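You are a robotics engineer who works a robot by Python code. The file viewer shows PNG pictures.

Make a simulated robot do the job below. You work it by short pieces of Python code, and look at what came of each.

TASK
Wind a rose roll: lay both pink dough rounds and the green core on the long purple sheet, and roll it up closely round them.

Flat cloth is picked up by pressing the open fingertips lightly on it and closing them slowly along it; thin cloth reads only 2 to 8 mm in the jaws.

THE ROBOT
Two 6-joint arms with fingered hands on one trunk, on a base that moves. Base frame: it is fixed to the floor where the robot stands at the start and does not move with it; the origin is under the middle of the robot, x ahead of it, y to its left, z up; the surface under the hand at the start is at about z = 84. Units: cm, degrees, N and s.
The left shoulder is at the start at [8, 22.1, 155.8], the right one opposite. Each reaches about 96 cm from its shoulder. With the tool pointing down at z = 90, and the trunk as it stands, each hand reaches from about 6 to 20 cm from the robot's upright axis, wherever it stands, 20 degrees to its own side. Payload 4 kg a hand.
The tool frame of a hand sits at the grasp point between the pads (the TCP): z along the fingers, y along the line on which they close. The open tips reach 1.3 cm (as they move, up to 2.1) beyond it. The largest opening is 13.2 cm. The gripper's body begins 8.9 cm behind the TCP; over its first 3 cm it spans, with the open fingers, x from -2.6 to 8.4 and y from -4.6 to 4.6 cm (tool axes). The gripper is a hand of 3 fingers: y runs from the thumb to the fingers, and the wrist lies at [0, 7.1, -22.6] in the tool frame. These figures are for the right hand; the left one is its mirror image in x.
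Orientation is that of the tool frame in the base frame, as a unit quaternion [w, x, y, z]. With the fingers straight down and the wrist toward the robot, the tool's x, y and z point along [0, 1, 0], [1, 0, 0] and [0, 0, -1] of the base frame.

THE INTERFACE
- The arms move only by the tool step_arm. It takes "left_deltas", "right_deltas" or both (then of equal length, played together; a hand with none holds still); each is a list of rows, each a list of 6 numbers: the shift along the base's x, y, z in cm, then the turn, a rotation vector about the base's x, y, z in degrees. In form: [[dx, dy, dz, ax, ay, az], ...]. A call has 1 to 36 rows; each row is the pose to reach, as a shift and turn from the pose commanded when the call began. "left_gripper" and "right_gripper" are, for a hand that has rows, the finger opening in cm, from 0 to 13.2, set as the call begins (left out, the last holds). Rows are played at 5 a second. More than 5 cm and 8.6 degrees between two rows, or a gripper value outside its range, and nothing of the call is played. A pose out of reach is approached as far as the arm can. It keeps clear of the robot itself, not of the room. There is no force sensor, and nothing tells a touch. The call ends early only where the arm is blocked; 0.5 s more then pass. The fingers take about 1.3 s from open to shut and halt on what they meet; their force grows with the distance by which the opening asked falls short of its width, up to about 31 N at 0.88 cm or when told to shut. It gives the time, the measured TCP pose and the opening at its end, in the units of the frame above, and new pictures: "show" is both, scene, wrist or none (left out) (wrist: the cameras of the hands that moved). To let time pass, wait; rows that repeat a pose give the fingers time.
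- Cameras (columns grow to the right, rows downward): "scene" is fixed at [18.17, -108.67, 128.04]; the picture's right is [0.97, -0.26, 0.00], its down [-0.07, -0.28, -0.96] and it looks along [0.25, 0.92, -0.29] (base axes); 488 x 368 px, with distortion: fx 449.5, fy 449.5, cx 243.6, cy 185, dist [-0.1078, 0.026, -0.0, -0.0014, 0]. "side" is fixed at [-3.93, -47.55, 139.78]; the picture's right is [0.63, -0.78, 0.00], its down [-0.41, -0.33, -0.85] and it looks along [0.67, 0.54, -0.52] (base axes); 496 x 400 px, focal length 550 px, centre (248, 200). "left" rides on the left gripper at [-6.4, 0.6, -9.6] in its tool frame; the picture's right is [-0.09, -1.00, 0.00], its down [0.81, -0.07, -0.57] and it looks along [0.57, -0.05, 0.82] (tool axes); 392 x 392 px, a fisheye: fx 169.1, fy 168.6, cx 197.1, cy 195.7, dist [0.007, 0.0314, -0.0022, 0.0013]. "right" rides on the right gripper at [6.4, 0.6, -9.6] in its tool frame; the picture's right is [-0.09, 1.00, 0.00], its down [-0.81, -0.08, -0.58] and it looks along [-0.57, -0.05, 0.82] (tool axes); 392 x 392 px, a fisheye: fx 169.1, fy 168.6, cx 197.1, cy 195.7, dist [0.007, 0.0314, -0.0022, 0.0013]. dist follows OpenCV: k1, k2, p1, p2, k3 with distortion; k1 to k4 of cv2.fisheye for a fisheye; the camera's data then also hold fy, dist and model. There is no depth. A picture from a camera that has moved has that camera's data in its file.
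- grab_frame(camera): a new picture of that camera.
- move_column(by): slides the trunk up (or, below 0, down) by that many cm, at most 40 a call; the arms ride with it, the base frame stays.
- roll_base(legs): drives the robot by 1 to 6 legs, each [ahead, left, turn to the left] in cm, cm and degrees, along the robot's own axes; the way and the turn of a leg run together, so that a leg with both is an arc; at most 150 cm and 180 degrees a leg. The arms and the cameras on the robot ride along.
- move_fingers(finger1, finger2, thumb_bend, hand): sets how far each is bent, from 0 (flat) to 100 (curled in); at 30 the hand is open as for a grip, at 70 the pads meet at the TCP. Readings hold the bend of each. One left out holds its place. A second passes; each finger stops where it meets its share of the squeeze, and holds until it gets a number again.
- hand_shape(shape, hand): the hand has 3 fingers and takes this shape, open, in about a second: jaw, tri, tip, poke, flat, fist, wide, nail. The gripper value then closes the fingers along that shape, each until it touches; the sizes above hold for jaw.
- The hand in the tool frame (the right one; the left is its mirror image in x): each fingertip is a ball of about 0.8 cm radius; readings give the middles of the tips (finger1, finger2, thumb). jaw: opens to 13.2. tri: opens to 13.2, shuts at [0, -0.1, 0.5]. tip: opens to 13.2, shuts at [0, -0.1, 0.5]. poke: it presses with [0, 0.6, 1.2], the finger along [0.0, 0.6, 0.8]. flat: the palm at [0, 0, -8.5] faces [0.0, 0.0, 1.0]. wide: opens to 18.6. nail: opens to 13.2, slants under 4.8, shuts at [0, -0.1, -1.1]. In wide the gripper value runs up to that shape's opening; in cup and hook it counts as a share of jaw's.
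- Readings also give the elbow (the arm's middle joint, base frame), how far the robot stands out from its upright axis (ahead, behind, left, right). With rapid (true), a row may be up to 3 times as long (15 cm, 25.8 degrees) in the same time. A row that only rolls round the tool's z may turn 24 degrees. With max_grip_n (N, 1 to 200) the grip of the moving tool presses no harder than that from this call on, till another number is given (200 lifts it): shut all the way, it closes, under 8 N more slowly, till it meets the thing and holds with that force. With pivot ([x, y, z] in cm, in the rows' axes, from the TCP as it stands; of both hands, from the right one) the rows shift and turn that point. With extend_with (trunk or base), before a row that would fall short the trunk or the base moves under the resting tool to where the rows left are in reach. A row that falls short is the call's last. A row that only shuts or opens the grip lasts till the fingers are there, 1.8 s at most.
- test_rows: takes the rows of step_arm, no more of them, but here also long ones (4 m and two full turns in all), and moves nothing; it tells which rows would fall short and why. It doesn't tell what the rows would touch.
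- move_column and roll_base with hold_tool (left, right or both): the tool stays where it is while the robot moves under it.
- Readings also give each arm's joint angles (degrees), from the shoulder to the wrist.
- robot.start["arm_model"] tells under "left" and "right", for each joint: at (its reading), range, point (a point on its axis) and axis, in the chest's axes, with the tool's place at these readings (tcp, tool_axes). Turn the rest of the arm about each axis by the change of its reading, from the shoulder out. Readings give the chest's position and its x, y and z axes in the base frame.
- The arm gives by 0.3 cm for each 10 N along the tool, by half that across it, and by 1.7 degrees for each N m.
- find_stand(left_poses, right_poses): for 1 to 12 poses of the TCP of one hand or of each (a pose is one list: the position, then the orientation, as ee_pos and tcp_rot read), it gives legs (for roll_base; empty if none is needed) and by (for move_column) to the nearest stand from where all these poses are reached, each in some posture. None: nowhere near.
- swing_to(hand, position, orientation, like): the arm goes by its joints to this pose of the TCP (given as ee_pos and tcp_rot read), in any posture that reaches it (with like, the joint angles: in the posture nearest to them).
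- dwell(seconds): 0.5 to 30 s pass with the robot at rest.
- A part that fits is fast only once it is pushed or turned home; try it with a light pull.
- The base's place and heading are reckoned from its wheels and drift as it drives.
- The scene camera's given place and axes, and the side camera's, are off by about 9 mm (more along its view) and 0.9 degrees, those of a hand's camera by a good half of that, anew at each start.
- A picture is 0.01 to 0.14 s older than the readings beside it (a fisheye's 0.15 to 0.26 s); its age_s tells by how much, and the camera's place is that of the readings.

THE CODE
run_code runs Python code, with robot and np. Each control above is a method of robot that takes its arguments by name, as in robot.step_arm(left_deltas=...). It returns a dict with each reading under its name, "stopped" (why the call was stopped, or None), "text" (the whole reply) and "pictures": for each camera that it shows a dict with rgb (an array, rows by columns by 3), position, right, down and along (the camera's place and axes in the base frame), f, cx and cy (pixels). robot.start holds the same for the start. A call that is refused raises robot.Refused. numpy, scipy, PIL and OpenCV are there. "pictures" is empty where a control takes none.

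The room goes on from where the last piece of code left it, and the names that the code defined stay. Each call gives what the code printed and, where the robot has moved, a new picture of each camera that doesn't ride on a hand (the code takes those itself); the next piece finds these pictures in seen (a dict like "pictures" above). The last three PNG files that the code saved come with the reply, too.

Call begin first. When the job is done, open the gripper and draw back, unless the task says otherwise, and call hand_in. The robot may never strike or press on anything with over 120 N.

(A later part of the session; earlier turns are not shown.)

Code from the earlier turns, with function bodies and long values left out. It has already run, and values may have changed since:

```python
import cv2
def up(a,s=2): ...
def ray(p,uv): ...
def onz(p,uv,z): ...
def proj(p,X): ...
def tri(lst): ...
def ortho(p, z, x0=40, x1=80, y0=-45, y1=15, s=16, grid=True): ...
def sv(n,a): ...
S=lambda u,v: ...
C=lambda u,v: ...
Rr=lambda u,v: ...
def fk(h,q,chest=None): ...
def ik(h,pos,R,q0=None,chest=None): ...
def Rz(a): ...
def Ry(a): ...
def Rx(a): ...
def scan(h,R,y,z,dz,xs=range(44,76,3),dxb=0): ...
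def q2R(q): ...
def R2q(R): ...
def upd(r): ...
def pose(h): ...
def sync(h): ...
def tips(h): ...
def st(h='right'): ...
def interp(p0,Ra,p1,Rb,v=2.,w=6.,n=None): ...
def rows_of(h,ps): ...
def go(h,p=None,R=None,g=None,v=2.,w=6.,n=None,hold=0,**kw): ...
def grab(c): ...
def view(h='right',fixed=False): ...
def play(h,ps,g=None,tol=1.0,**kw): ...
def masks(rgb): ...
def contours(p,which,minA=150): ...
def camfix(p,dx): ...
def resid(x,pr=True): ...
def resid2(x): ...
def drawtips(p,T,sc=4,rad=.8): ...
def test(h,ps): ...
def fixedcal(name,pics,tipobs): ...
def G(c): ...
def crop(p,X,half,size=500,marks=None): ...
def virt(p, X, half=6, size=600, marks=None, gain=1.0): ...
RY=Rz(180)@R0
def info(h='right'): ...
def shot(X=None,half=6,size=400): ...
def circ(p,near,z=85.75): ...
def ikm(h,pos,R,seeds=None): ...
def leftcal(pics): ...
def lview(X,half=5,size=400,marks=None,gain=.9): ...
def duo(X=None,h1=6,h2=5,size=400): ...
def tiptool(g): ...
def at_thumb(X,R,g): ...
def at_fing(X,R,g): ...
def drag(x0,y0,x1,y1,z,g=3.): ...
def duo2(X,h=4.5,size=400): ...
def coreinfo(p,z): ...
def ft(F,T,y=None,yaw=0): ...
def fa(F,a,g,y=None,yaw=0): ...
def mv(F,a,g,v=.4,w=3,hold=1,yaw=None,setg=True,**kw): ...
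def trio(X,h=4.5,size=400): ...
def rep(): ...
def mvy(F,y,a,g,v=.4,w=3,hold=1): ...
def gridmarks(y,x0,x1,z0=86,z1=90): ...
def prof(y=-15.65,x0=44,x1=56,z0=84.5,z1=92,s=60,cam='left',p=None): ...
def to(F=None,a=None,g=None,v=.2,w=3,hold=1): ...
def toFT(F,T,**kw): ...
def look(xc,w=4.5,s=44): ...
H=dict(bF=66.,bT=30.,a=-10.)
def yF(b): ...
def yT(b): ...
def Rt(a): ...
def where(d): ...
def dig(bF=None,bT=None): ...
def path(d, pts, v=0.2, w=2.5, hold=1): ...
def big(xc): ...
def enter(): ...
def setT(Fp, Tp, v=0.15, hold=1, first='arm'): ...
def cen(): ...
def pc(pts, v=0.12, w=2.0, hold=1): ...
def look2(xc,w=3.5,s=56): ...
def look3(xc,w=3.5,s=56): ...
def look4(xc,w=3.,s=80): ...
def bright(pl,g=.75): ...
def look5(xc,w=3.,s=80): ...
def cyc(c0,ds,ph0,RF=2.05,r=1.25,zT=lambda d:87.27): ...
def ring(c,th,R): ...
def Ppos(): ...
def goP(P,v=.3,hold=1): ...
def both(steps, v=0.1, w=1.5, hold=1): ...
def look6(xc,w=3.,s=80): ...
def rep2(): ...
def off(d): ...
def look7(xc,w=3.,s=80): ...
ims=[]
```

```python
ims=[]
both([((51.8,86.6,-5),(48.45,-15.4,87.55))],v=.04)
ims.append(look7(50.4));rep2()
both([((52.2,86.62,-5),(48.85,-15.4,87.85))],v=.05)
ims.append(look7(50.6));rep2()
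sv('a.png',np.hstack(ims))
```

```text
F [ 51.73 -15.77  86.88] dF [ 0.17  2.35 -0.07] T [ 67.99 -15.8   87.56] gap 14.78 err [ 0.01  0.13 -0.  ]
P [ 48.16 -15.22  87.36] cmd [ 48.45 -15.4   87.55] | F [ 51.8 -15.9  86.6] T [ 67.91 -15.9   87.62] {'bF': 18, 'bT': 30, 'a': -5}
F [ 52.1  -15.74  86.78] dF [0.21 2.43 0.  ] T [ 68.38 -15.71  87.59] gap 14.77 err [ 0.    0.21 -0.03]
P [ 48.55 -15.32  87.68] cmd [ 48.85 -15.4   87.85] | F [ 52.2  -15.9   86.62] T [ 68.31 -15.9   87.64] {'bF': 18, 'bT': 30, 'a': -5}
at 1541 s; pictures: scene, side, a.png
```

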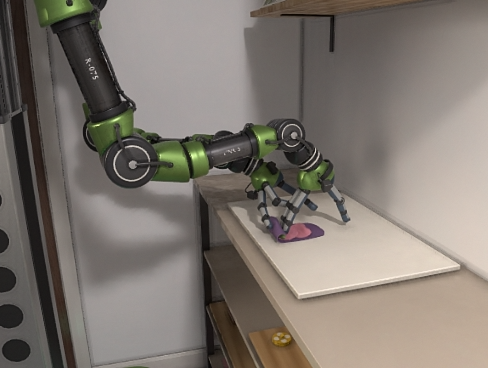

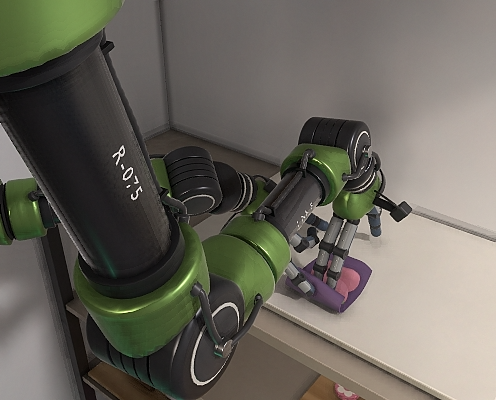

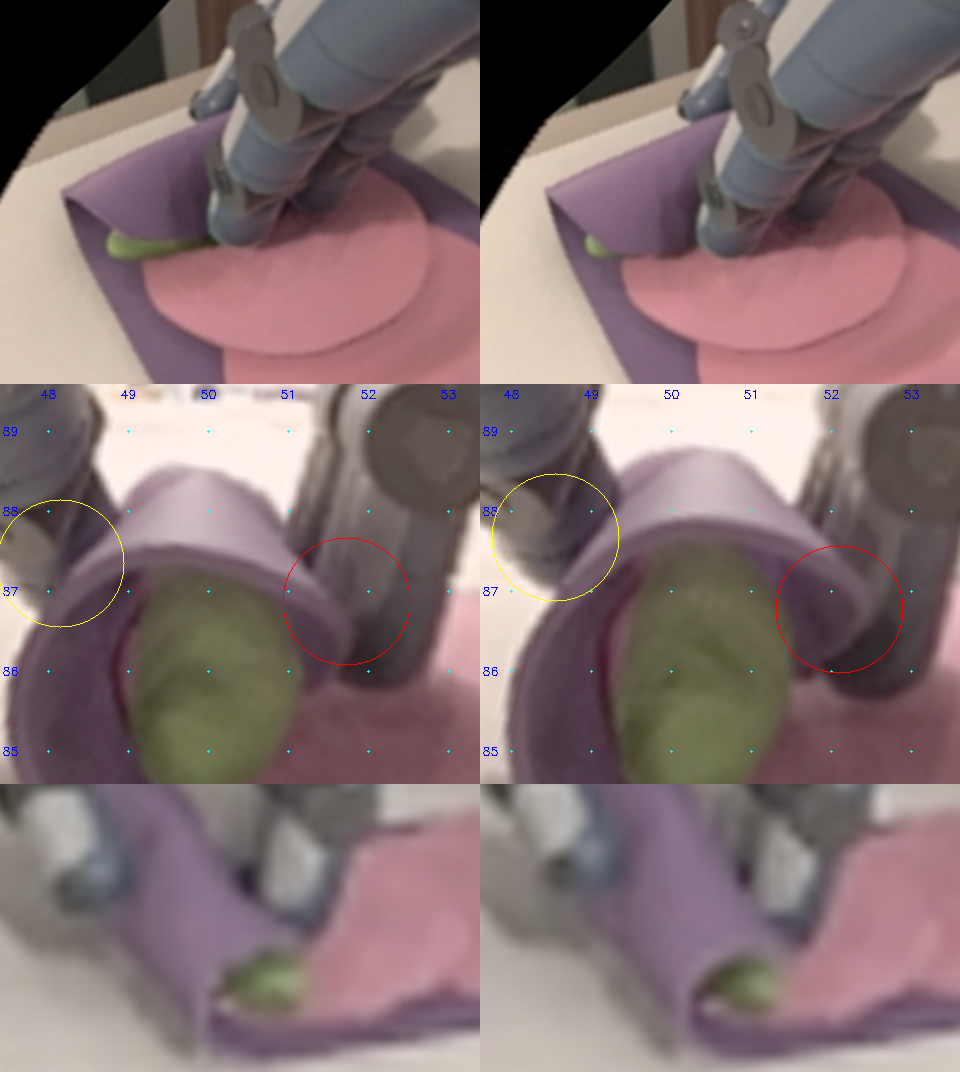

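```python
ims=[]
both([((52.6,86.75,-5),(48.85,-15.4,87.85))],v=.05)
ims.append(look7(50.9));rep2()
both([((52.95,86.8,-5),(49.1,-15.4,88.0))],v=.05)
ims.append(look7(51.1));rep2()
sv('a.png',np.hstack(ims))
```

```text
F [ 52.47 -15.84  86.74] dF [0.12 2.46 0.05] T [ 68.69 -15.82  87.59] gap 14.73 err [-0.08  0.11 -0.17]
P [ 48.58 -15.34  87.67] cmd [ 48.85 -15.4   87.85] | F [ 52.6  -15.9   86.75] T [ 68.71 -15.9   87.77] {'bF': 18, 'bT': 30, 'a': -5}
F [ 52.81 -15.83  86.9 ] dF [0.12 2.46 0.05] T [ 69.03 -15.81  87.75] gap 14.73 err [-0.09  0.12 -0.06]
P [ 48.98 -15.35  87.87] cmd [ 49.1 -15.4  88. ] | F [ 52.95 -15.9   86.8 ] T [ 69.06 -15.9   87.82] {'bF': 18, 'bT': 30, 'a': -5}
at 1546 s; pictures: scene, side, a.png
```

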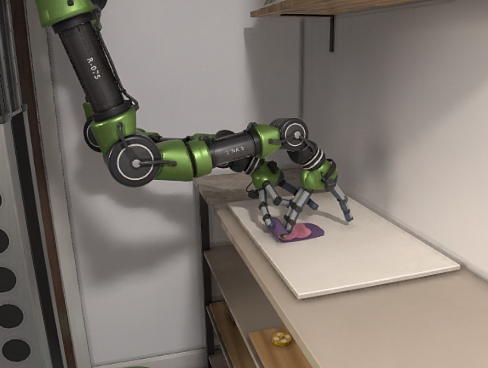

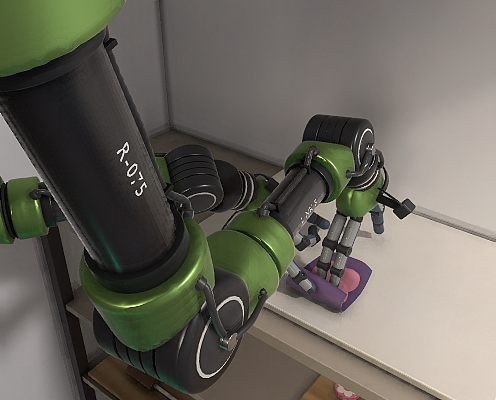

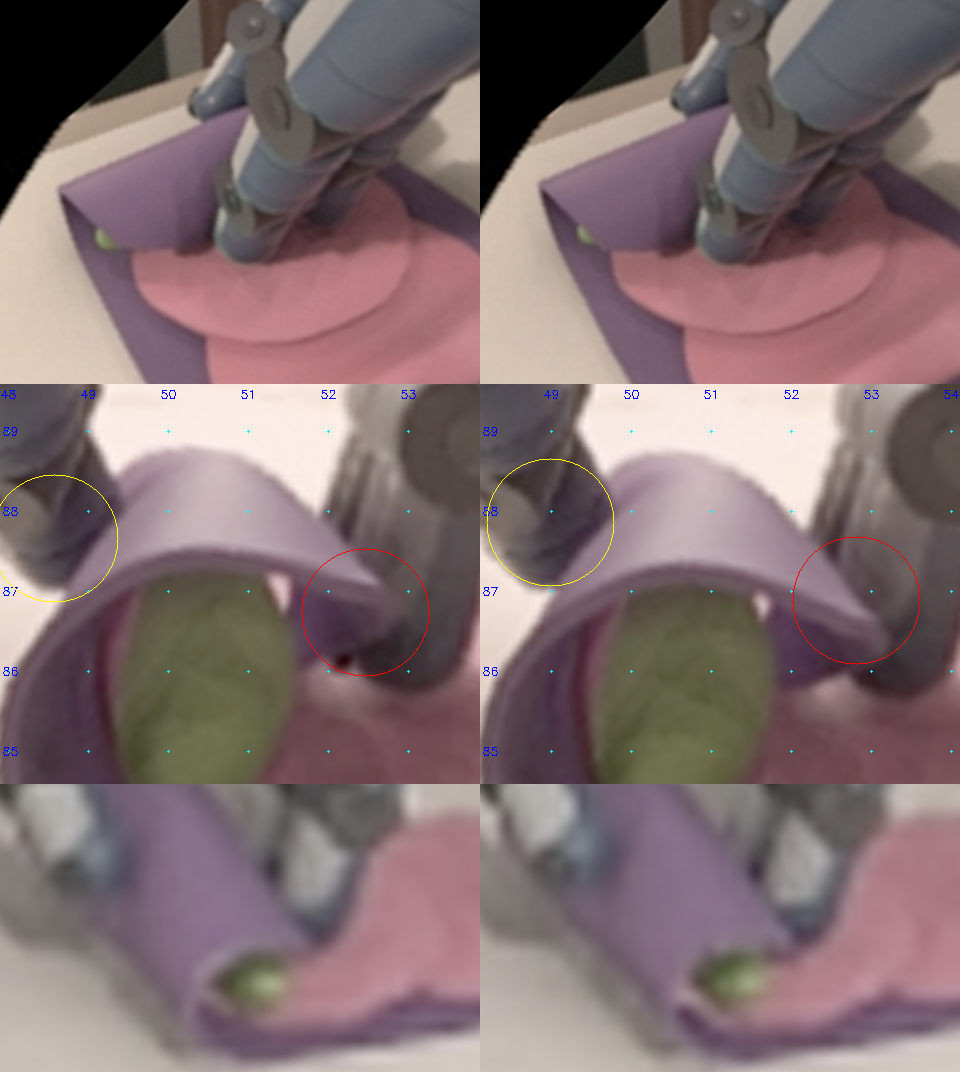

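```python
ims=[]
both([((53.3,86.85,-5),(49.4,-15.4,88.1))],v=.05)
ims.append(look7(51.3));rep2()
both([((53.7,86.95,-5),(49.8,-15.4,88.2))],v=.05)
ims.append(look7(51.5));rep2()
sv('a.png',np.hstack(ims))
```

```text
F [ 53.29 -15.86  86.98] dF [0.12 2.46 0.05] T [ 69.51 -15.84  87.83] gap 14.73 err [ 0.04  0.09 -0.03]
P [ 49.23 -15.26  87.87] cmd [ 49.4 -15.4  88.1] | F [ 53.3  -15.9   86.85] T [ 69.41 -15.9   87.87] {'bF': 18, 'bT': 30, 'a': -5}
F [ 53.63 -15.8   87.04] dF [0.12 2.46 0.05] T [ 69.85 -15.78  87.89] gap 14.73 err [-0.02  0.15 -0.07]
P [ 49.55 -15.35  88.05] cmd [ 49.8 -15.4  88.2] | F [ 53.7  -15.9   86.95] T [ 69.81 -15.9   87.97] {'bF': 18, 'bT': 30, 'a': -5}
at 1551 s; pictures: scene, side, a.png
```

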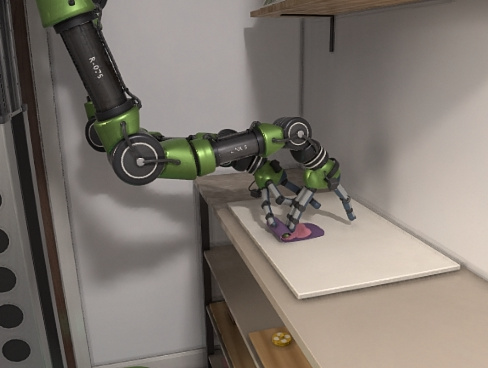

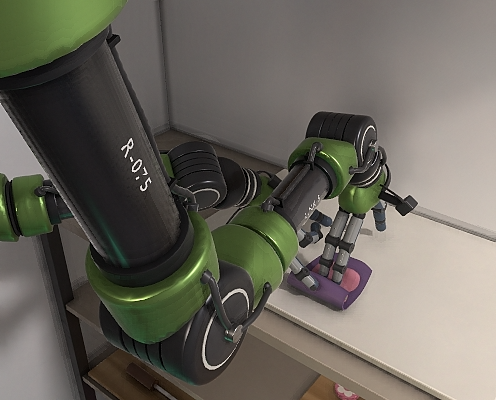

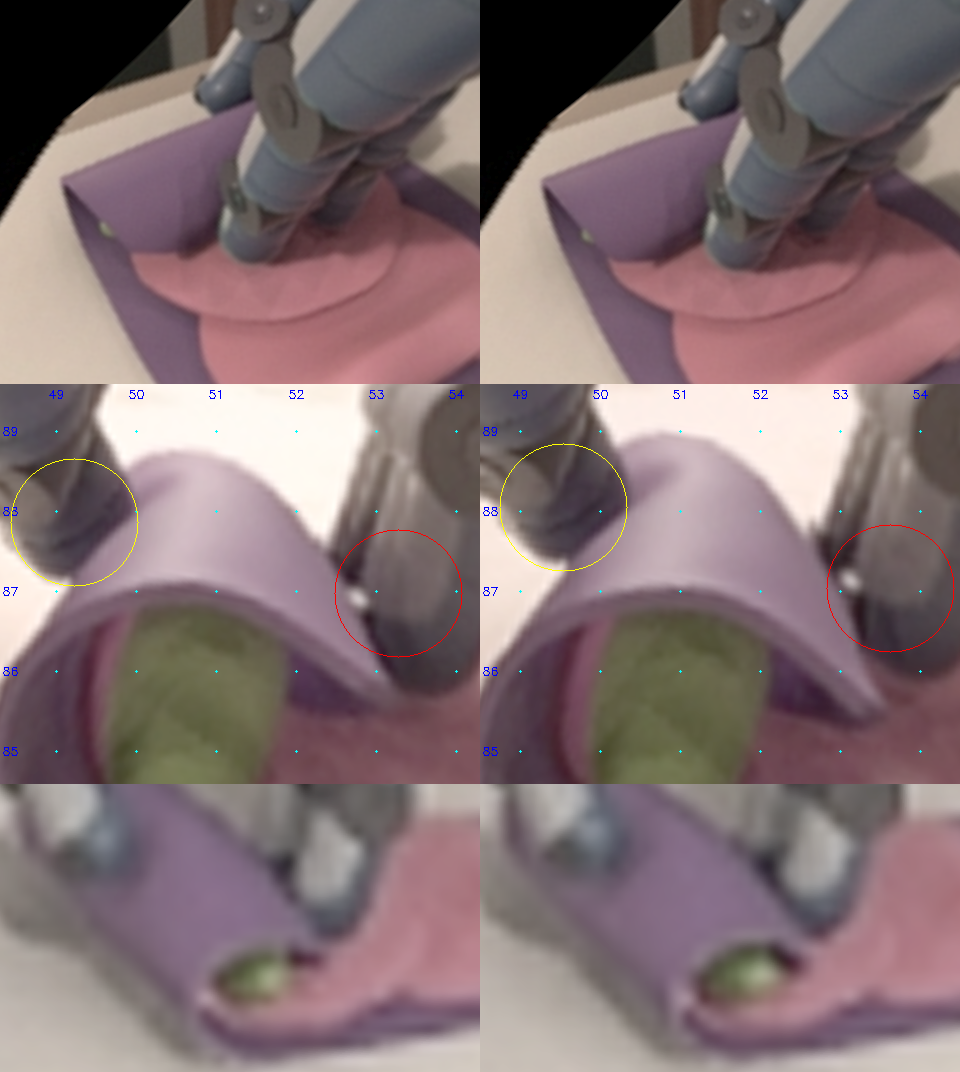

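```python
ims=[]
both([((54.3,87.3,-5),(50.05,-15.4,88.3))],v=.06)
path('F',[(54.8,88.2,-5)],v=.1)
ims.append(look7(51.5));rep2()
sv('a.png',np.hstack(ims))
```

```text
F [ 54.84 -16.    88.28] dF [0.12 2.46 0.05] T [ 71.06 -15.98  89.13] gap 14.73 err [ 0.09 -0.05 -0.08]
P [ 49.89 -15.27  88.11] cmd [ 50.05 -15.4   88.3 ] | F [ 54.8 -15.9  88.2] T [ 70.91 -15.9   89.22] {'bF': 18, 'bT': 30, 'a': -5}
at 1557 s; pictures: scene, side, a.png
```

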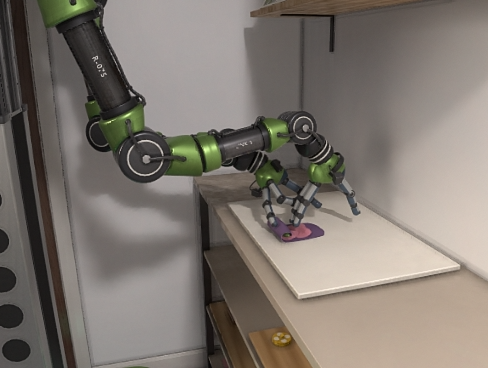

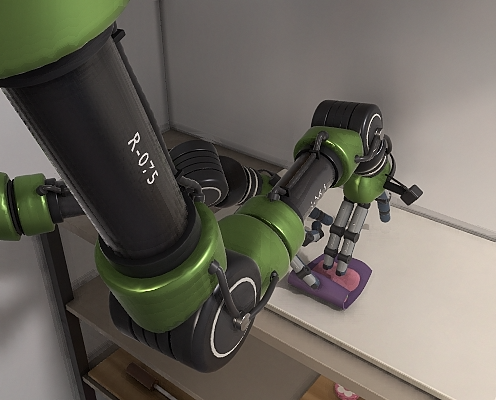

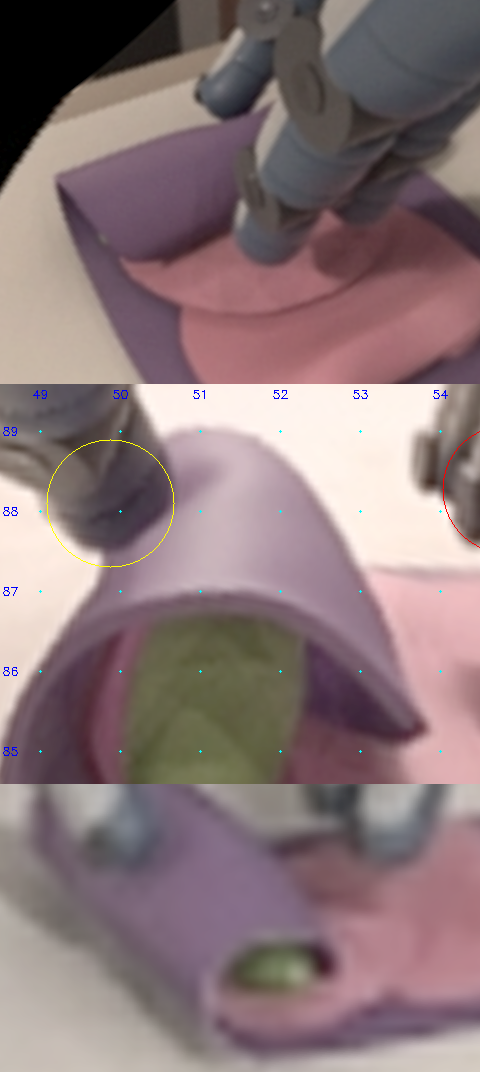

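```python
YC=-18.4
path('F',[(55.5,91,-5,-17),(55.0,93.5,-6,-18.4)],v=.5,w=3,hold=0)
go('right',(56,-18.4,94.5),Rt(-12),v=1);H['a']=-12
dig(66,32)
path('F',[(47.0,93,-12)],v=.8,hold=0)
path('F',[(47.2,88,-12),(47.5,86.8,-12)],v=.3)
ims=[look7(51,4,60)];rep2()
path('F',[(48.7,86.78,-12)],v=.1)
ims.append(look7(51,4,60));rep2()
sv('a.png',np.hstack(ims))
```

```text
t: 1559.4
left_ee_pos: [56.72, -12.26, 89.39]
left_tcp_rot: [0.219, 0.773, -0.473, 0.361]
left_finger_gap: 13.8
left_shape: fingers
left_bend: [30.0, 90.0, 28.0]
left_fingertips: [[-1.25, 7.46, 0.48], [1.18, -1.81, -2.54], [-0.01, -7.79, 0.25]]
left_joint angles: [-33.0, 4.2, 0.0, 87.4, -27.5, -35.1, -86.6]
left_elbow: [13.52, 18.54, 107.03]
right_ee_pos: [63.84, -17.32, 93.0]
right_tcp_rot: [0.033, -0.701, 0.711, -0.035]
right_finger_gap: 14.73
right_shape: fingers
right_bend: [17.0, 18.0, 29.0]
right_fingertips: [[1.27, 8.75, -0.09], [-1.19, 8.62, -0.13], [0.04, -7.56, 0.37]]
right_joint angles: [-6.2, 14.2, 0.0, 92.8, -5.8, -61.7, -172.4]
right_elbow: [20.79, -20.77, 108.69]
right hand out of reach, approached as far as the arm can: row 11 (row 11: joint 6 at its end (1 is at the shoulder); short by 0.7 cm and 1.0 degrees)
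right joints allow a turn about the tool's z of: [110.0, 0.0]
trunk travel left (down, up): [-69.1, 14.9]
robot x, y, heading: [0.07, -0.02, -0.0]
stands out: [72.6, 29.0, 31.9, 30.0]
chest position: [0.29, 0.04, 143.97]
chest axes: [[1.0, 0.0, -0.0022], [0.0, 1.0, 0.0003], [0.0022, -0.0003, 1.0]]
right t 1559.4 pos [ 63.84 -17.32  93.  ] err [ 0.25  1.08 -1.41] roterr [-0.12  0.49 -0.82] gap 14.73 bend [17.0, 18.0, 29.0] q [  -6.   14.    0.   93.   -6.  -62. -172.]
   tips [ 55.1  -18.47  92.25] [ 55.27 -16.01  92.3 ] [ 71.4  -17.47  93.36]
Traceback (most recent call last):
  File "code176", line 3, in <module>
    path('F',[(55.5,91,-5,-17),(55.0,93.5,-6,-18.4)],v=.5,w=3,hold=0)
    ~~~~^^^^^^^^^^^^^^^^^^^^^^^^^^^^^^^^^^^^^^^^^^^^^^^^^^^^^^^^^^^^^
  File "code64", line 25, in path
    return play('right',ps+[ps[-1]]*hold)
  File "code7", line 18, in play
    print(r['text']);st(h);sync(h);raise RuntimeError('short/stopped')
                                   ^^^^^^^^^^^^^^^^^^^^^^^^^^^^^^^^^^^
RuntimeError: short/stopped
at 1559 s; pictures: scene, side
```

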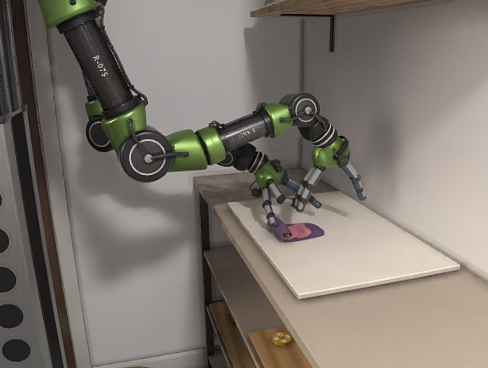

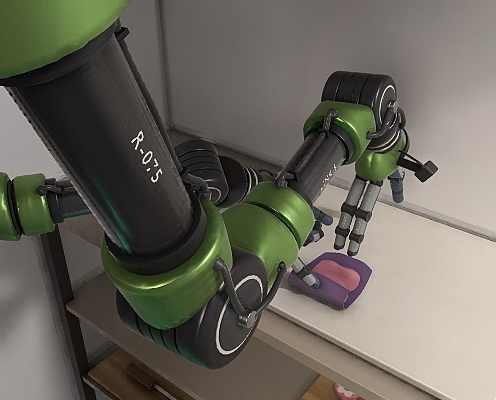

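```python
YAW=-4.
def Rt(a): return Rz(YAW-np.clip((a-10)/25*3.5,0,4))@Ry(a)@RY
o66=np.array([0,yF(66),.5])
for YAW in (-2.,-3.5,-5.):
    out=[]
    for F,a in [((47,-18.4,93),-12),((48.5,-18.4,86.8),-12),((52,-17.5,88.3),-12),((58,-17,88),-12),((62,-17,89),-12)]:
        R=Rt(a);out.append('ok' if 'every row' in test('right',[(np.array(F)-R@o66,R)]) else 'no')
    print(YAW,out)
```

```text
-2.0 ['ok', 'ok', 'ok', 'ok', 'ok']
-3.5 ['ok', 'ok', 'ok', 'ok', 'ok']
-5.0 ['ok', 'ok', 'ok', 'ok', 'ok']
at 1559 s; pictures: scene, side
```

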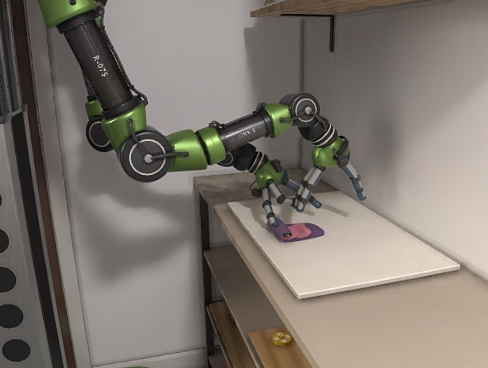

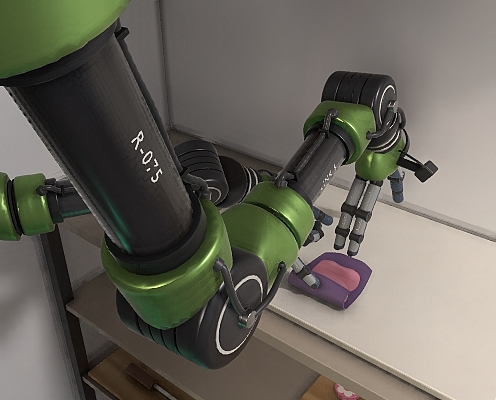

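```python
YAW=-2.5
go('right',(63,-17.6,94.5),Rt(-7),v=.6,w=2)
go('right',(56,-18.6,94.8),Rt(-12),v=1);H['a']=-12
dig(66,32)
path('F',[(47.0,93,-12)],v=.8,hold=0)
path('F',[(47.2,88,-12),(47.5,86.85,-12)],v=.3)
ims=[look7(51,4,60)];rep2()
path('F',[(48.7,86.8,-12)],v=.1)
ims.append(look7(51,4,60));rep2()
sv('a.png',np.hstack(ims))
```

```text
F [ 47.47 -18.33  86.82] dF [ 0.16  2.53 -0.06] T [ 55.98 -18.68  88.73] gap 7.19 err [ 0.03  0.07 -0.05]
P [ 49.99 -15.29  88.1 ] cmd [ 50.05 -15.4   88.3 ] | F [ 47.5  -18.4   86.85] T [ 55.9  -18.77  88.74] {'bF': 66, 'bT': 32, 'a': -12}
F [ 48.59 -18.38  86.72] dF [ 0.16  2.53 -0.06] T [ 57.1  -18.73  88.63] gap 7.19 err [-0.05  0.02 -0.1 ]
P [ 49.99 -15.29  88.1 ] cmd [ 50.05 -15.4   88.3 ] | F [ 48.7 -18.4  86.8] T [ 57.1  -18.77  88.69] {'bF': 66, 'bT': 32, 'a': -12}
at 1575 s; pictures: scene, side, a.png
```

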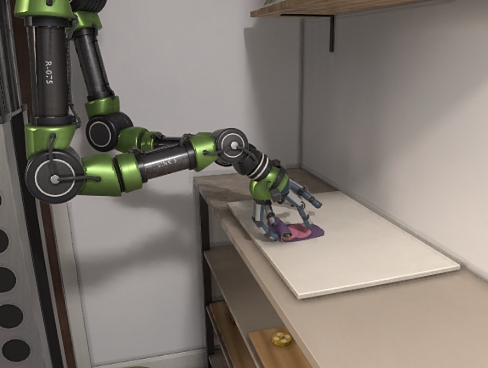

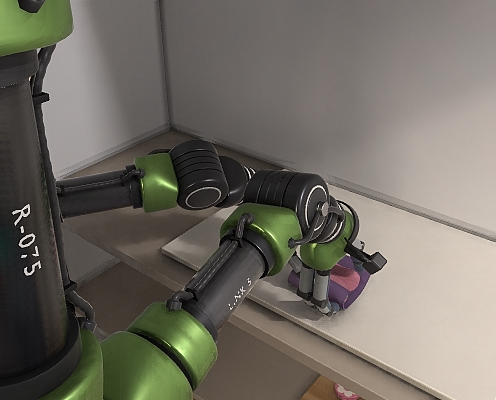

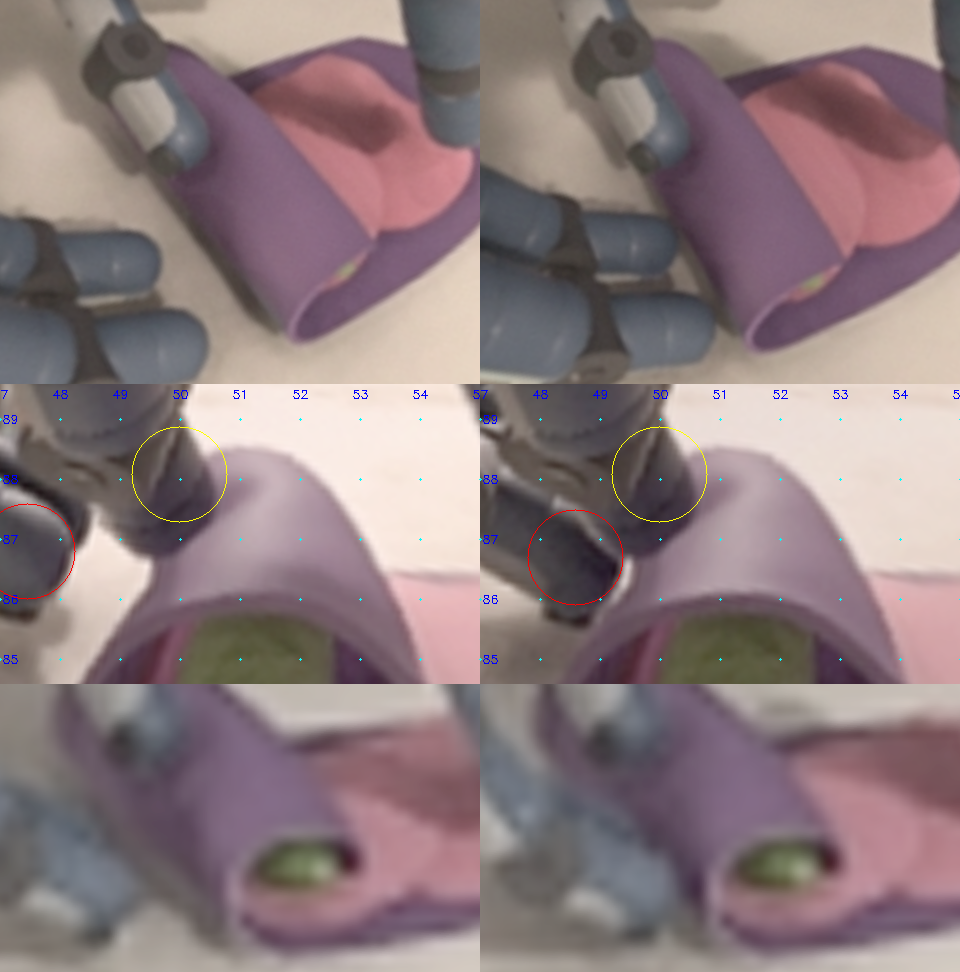

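```python
def look8(xc,w=3.4,s=70):
    robot.dwell(seconds=.5)
    a=prof(y=-14.,x0=xc-w,x1=xc+w,z0=84.2,z1=90.2,s=s,p=bright(G('left')))
    t=tips('left')[0];cv2.circle(a,(int((t[0]-xc+w)*s),int((90.2-t[2])*s)),int(.8*s),(255,255,0),1)
    n=a.shape[1]
    b=shot(np.array([xc,-16,87.]),7,n)[int(n*.08):int(n*.92)]
    c=virt(G('scene'),(xc,-19,87.3),4.5,n,gain=1.5)['rgb'][int(n*.2):int(n*.8)]
    return np.vstack([b,a,c])
path('F',[(49.3,86.85,-12)],v=.06)
ims=[look8(51.2)];rep2()
goP((49.3,-15.0,88.4),v=.1,hold=0); goP((48.3,-14.5,88.0),v=.12)
ims.append(look8(51.2));rep2()
sv('a.png',np.hstack(ims))
```

```text
F [ 49.16 -18.52  86.83] dF [ 0.16  2.53 -0.06] T [ 57.67 -18.87  88.74] gap 7.19 err [-0.08 -0.12 -0.04]
P [ 49.99 -15.29  88.1 ] cmd [ 50.05 -15.4   88.3 ] | F [ 49.3  -18.4   86.85] T [ 57.7  -18.77  88.74] {'bF': 66, 'bT': 32, 'a': -12}
F [ 49.16 -18.51  86.84] dF [ 0.16  2.53 -0.06] T [ 57.67 -18.86  88.75] gap 7.19 err [-0.08 -0.11 -0.03]
P [ 48.29 -14.39  87.77] cmd [ 48.3 -14.5  88. ] | F [ 49.3  -18.4   86.85] T [ 57.7  -18.77  88.74] {'bF': 66, 'bT': 32, 'a': -12}
at 1583 s; pictures: scene, side, a.png
```

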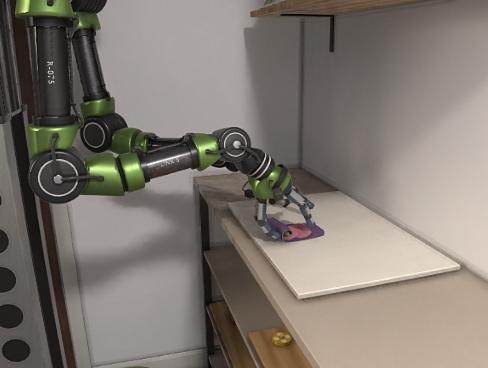

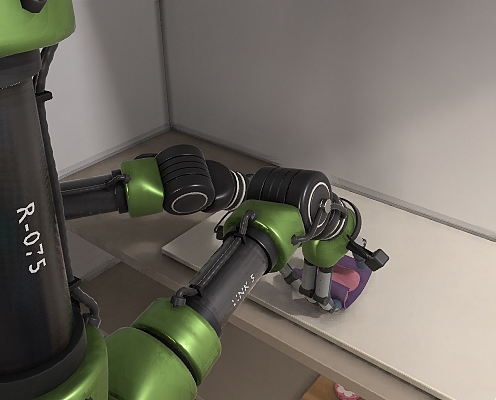

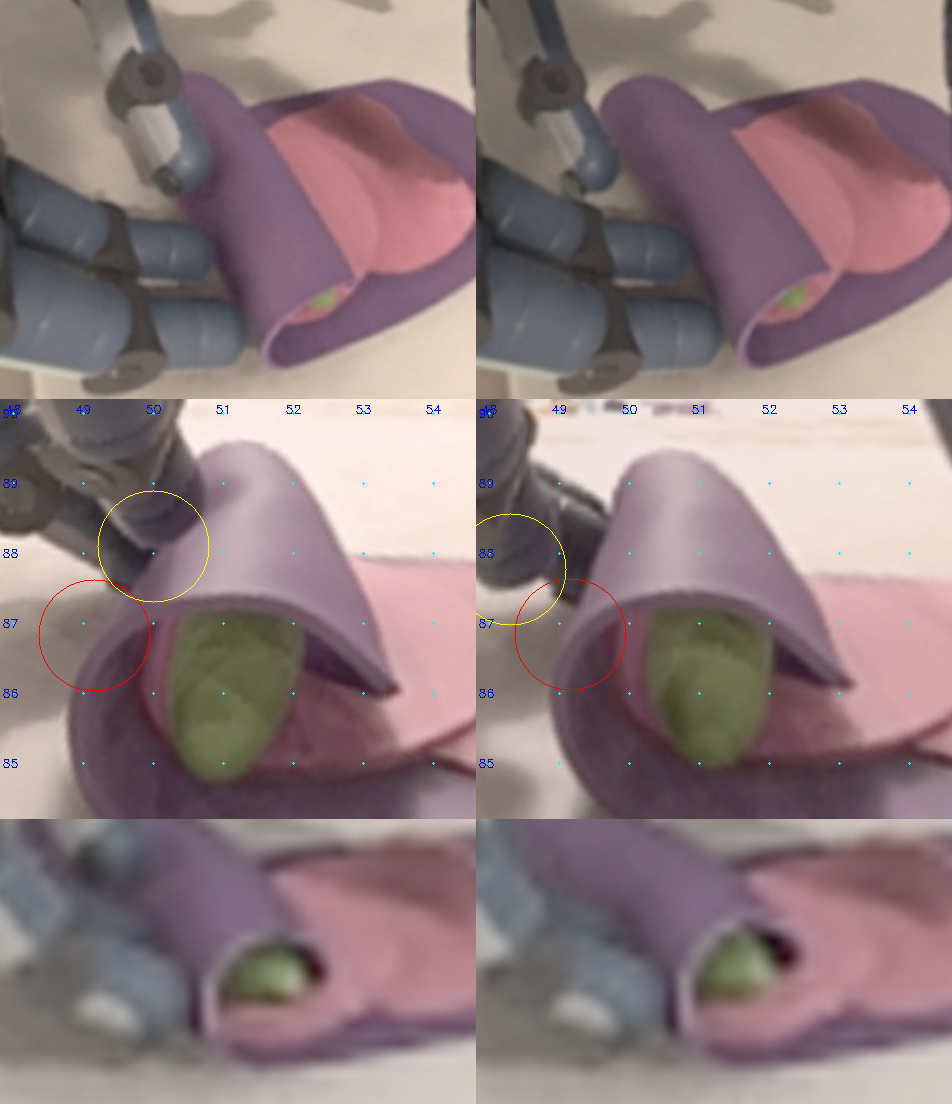

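```python
ims=[]
yQ=-14.0
goP((47.9,yQ,87.4),v=.12,hold=0); goP((48.0,yQ,86.8),v=.1,hold=0)
goP((48.6,yQ,86.8),v=.08,hold=0); goP((49.15,yQ,87.05),v=.06)
ims.append(look8(51.4));rep2()
both([((49.65,87.25,-12),(49.6,yQ,87.35)),((50.1,87.65,-12),(50.1,yQ,87.6))],v=.06)
ims.append(look8(51.8));rep2()
sv('a.png',np.hstack(ims))
```

```text
F [ 49.16 -18.51  86.84] dF [ 0.16  2.53 -0.06] T [ 57.67 -18.86  88.75] gap 7.19 err [-0.08 -0.11 -0.03]
P [ 49.16 -13.95  86.78] cmd [ 49.15 -14.    87.05] | F [ 49.3  -18.4   86.85] T [ 57.7  -18.77  88.74] {'bF': 66, 'bT': 32, 'a': -12}
F [ 49.97 -18.45  87.52] dF [ 0.16  2.53 -0.06] T [ 58.48 -18.8   89.43] gap 7.19 err [-0.07 -0.05 -0.15]
P [ 49.92 -13.9   87.46] cmd [ 50.1 -14.   87.6] | F [ 50.1  -18.4   87.65] T [ 58.5  -18.77  89.54] {'bF': 66, 'bT': 32, 'a': -12}
at 1597 s; pictures: scene, side, a.png
```

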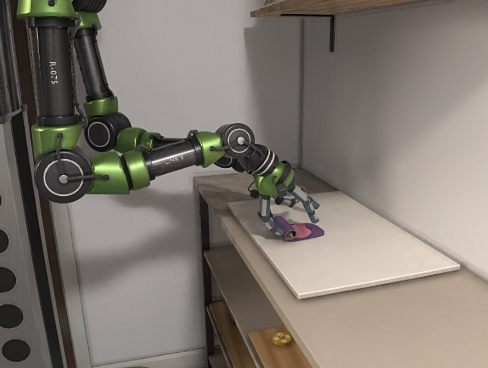

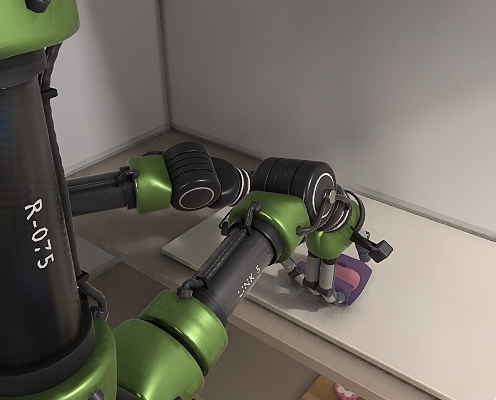

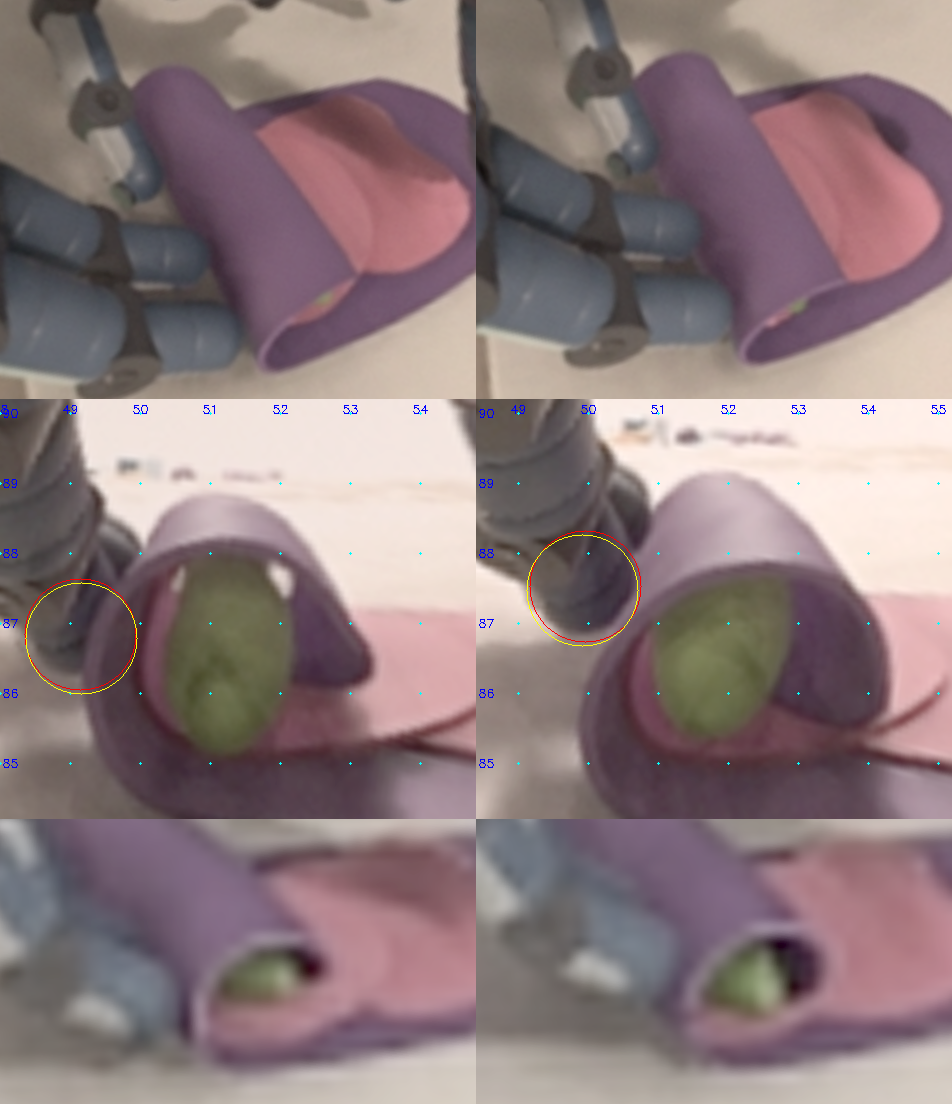

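```python
print(YC,YAW,H)
rep2()
look8(52.3)
```

```text
-18.4 -2.5 {'bF': 66, 'bT': 32, 'a': -12}
F [ 49.97 -18.45  87.52] dF [ 0.16  2.53 -0.06] T [ 58.48 -18.8   89.43] gap 7.19 err [-0.07 -0.05 -0.15]
P [ 49.92 -13.9   87.46] cmd [ 50.1 -14.   87.6] | F [ 50.1  -18.4   87.65] T [ 58.5  -18.77  89.54] {'bF': 66, 'bT': 32, 'a': -12}
at 1597 s; pictures: scene, side
```

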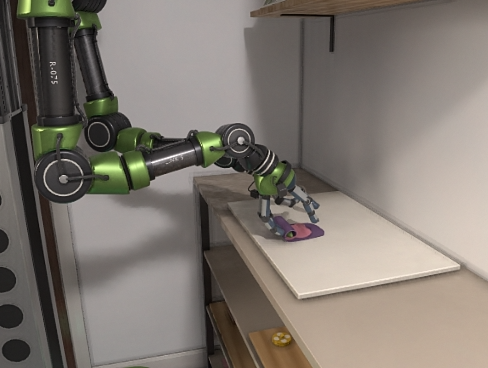

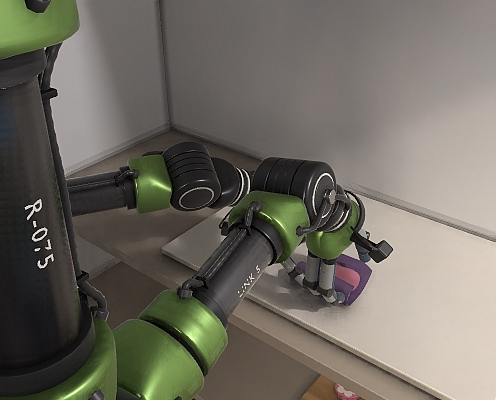

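```python
sv('a.png',look8(52.3))
sv('b.png',np.hstack([bright(G('right'))['rgb'],bright(G('left'))['rgb']]))
```

```text
at 1598 s; pictures: scene, side, a.png, b.png
```

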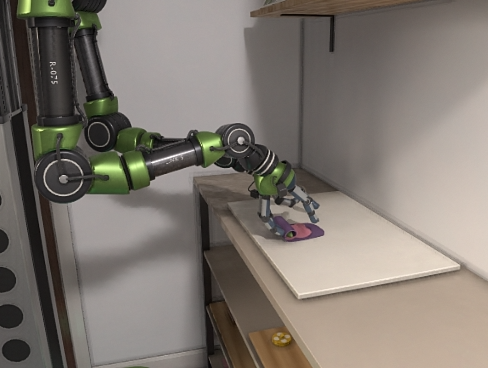

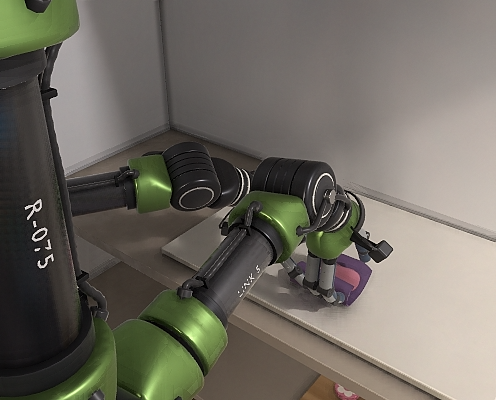

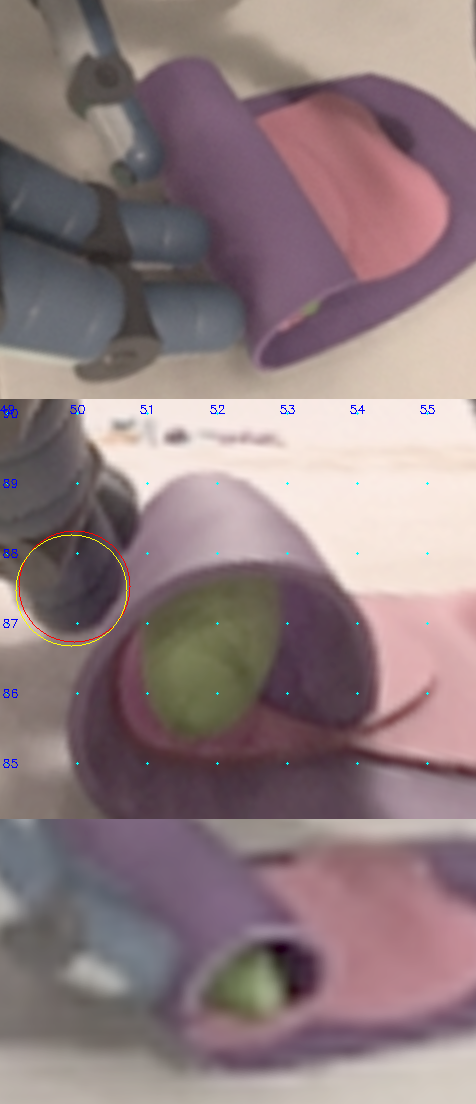

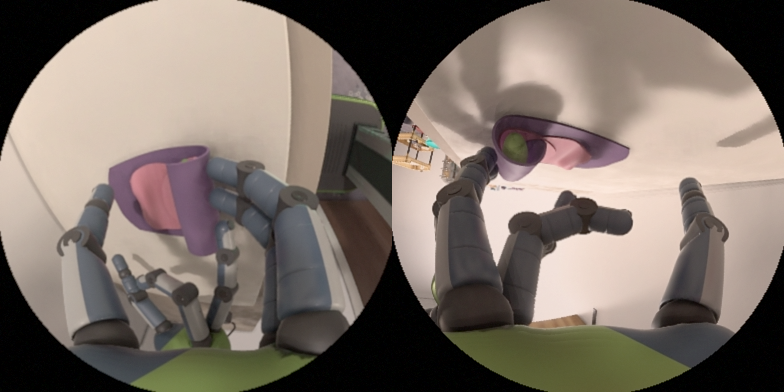

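```python
yQ=-13.8
def regP(xc,zl=86.85,back=.9):
    p=Ppos();xb=min(p[0],xc)-back
    goP((xb,yQ,p[2]),v=.4,hold=0);goP((xb,yQ,zl),v=.4,hold=0);goP((xc,yQ,zl),v=.2,hold=1)
def regF(xc,zl=86.85,back=.9):
    p=where('F');xb=min(p[0],xc)-back
    path('F',[(xb,p[2],-12,p[1]),(xb,zl,-12)],v=.4,hold=0);path('F',[(xc,zl,-12)],v=.2,hold=1)
regP(50.15)
rep2()
sv('a.png',look8(52.3))
both([((50.8,88.2,-12),(50.7,yQ,87.5))],v=.1)
rep2()
sv('b.png',look8(52.8))
```

```text
F [ 49.97 -18.45  87.52] dF [ 0.16  2.53 -0.06] T [ 58.48 -18.8   89.43] gap 7.19 err [-0.07 -0.05 -0.15]
P [ 49.97 -13.6   86.79] cmd [ 50.15 -13.8   86.85] | F [ 50.1  -18.4   87.65] T [ 58.5  -18.77  89.54] {'bF': 66, 'bT': 32, 'a': -12}
F [ 50.59 -18.41  88.2 ] dF [ 0.16  2.53 -0.06] T [ 59.1  -18.76  90.11] gap 7.19 err [-0.15 -0.01 -0.02]
P [ 50.65 -13.81  87.32] cmd [ 50.7 -13.8  87.5] | F [ 50.8 -18.4  88.2] T [ 59.2  -18.77  90.09] {'bF': 66, 'bT': 32, 'a': -12}
at 1604 s; pictures: scene, side, a.png, b.png
```

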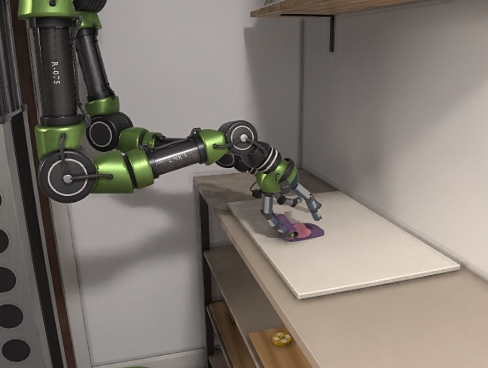

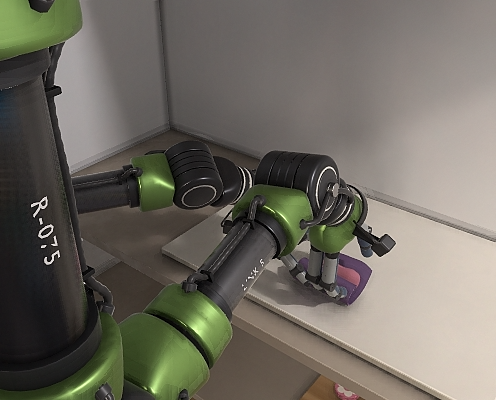

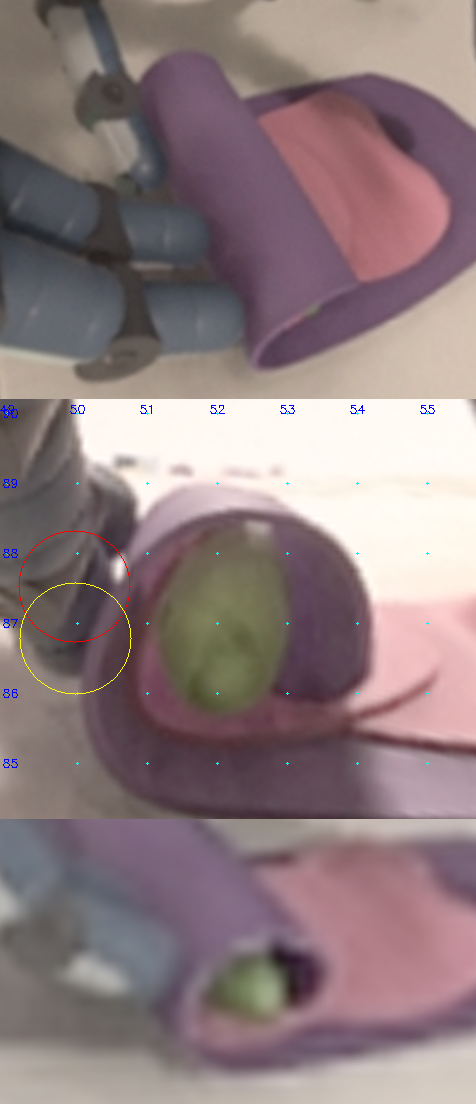

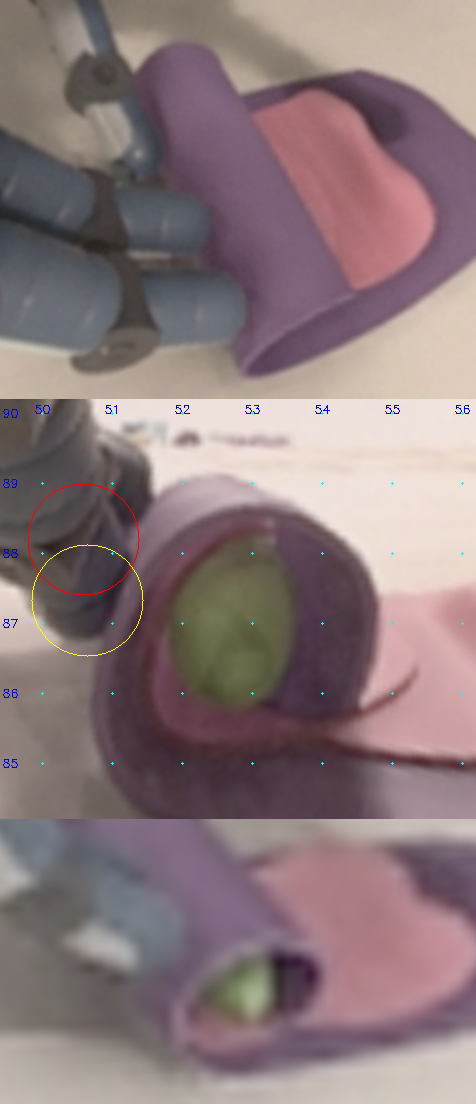

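```python
YC=-17.6
regF(50.75)
rep2()
sv('a.png',look8(52.8))
both([((51.45,87.55,-12),(51.5,yQ,88.15))],v=.1)
rep2()
sv('b.png',look8(53.5))
```

```text
F [ 50.61 -17.59  86.98] dF [ 0.16  2.53 -0.06] T [ 59.14 -17.94  88.87] gap 7.19 err [-0.07  0.01  0.11]
P [ 50.65 -13.8   87.33] cmd [ 50.7 -13.8  87.5] | F [ 50.75 -17.6   86.85] T [ 59.15 -17.97  88.74] {'bF': 66, 'bT': 32, 'a': -12}
F [ 51.31 -17.49  87.42] dF [ 0.16  2.53 -0.06] T [ 59.82 -17.84  89.33] gap 7.19 err [-0.08  0.11 -0.15]
P [ 51.45 -13.64  87.98] cmd [ 51.5  -13.8   88.15] | F [ 51.45 -17.6   87.55] T [ 59.85 -17.97  89.44] {'bF': 66, 'bT': 32, 'a': -12}
at 1611 s; pictures: scene, side, a.png, b.png
```

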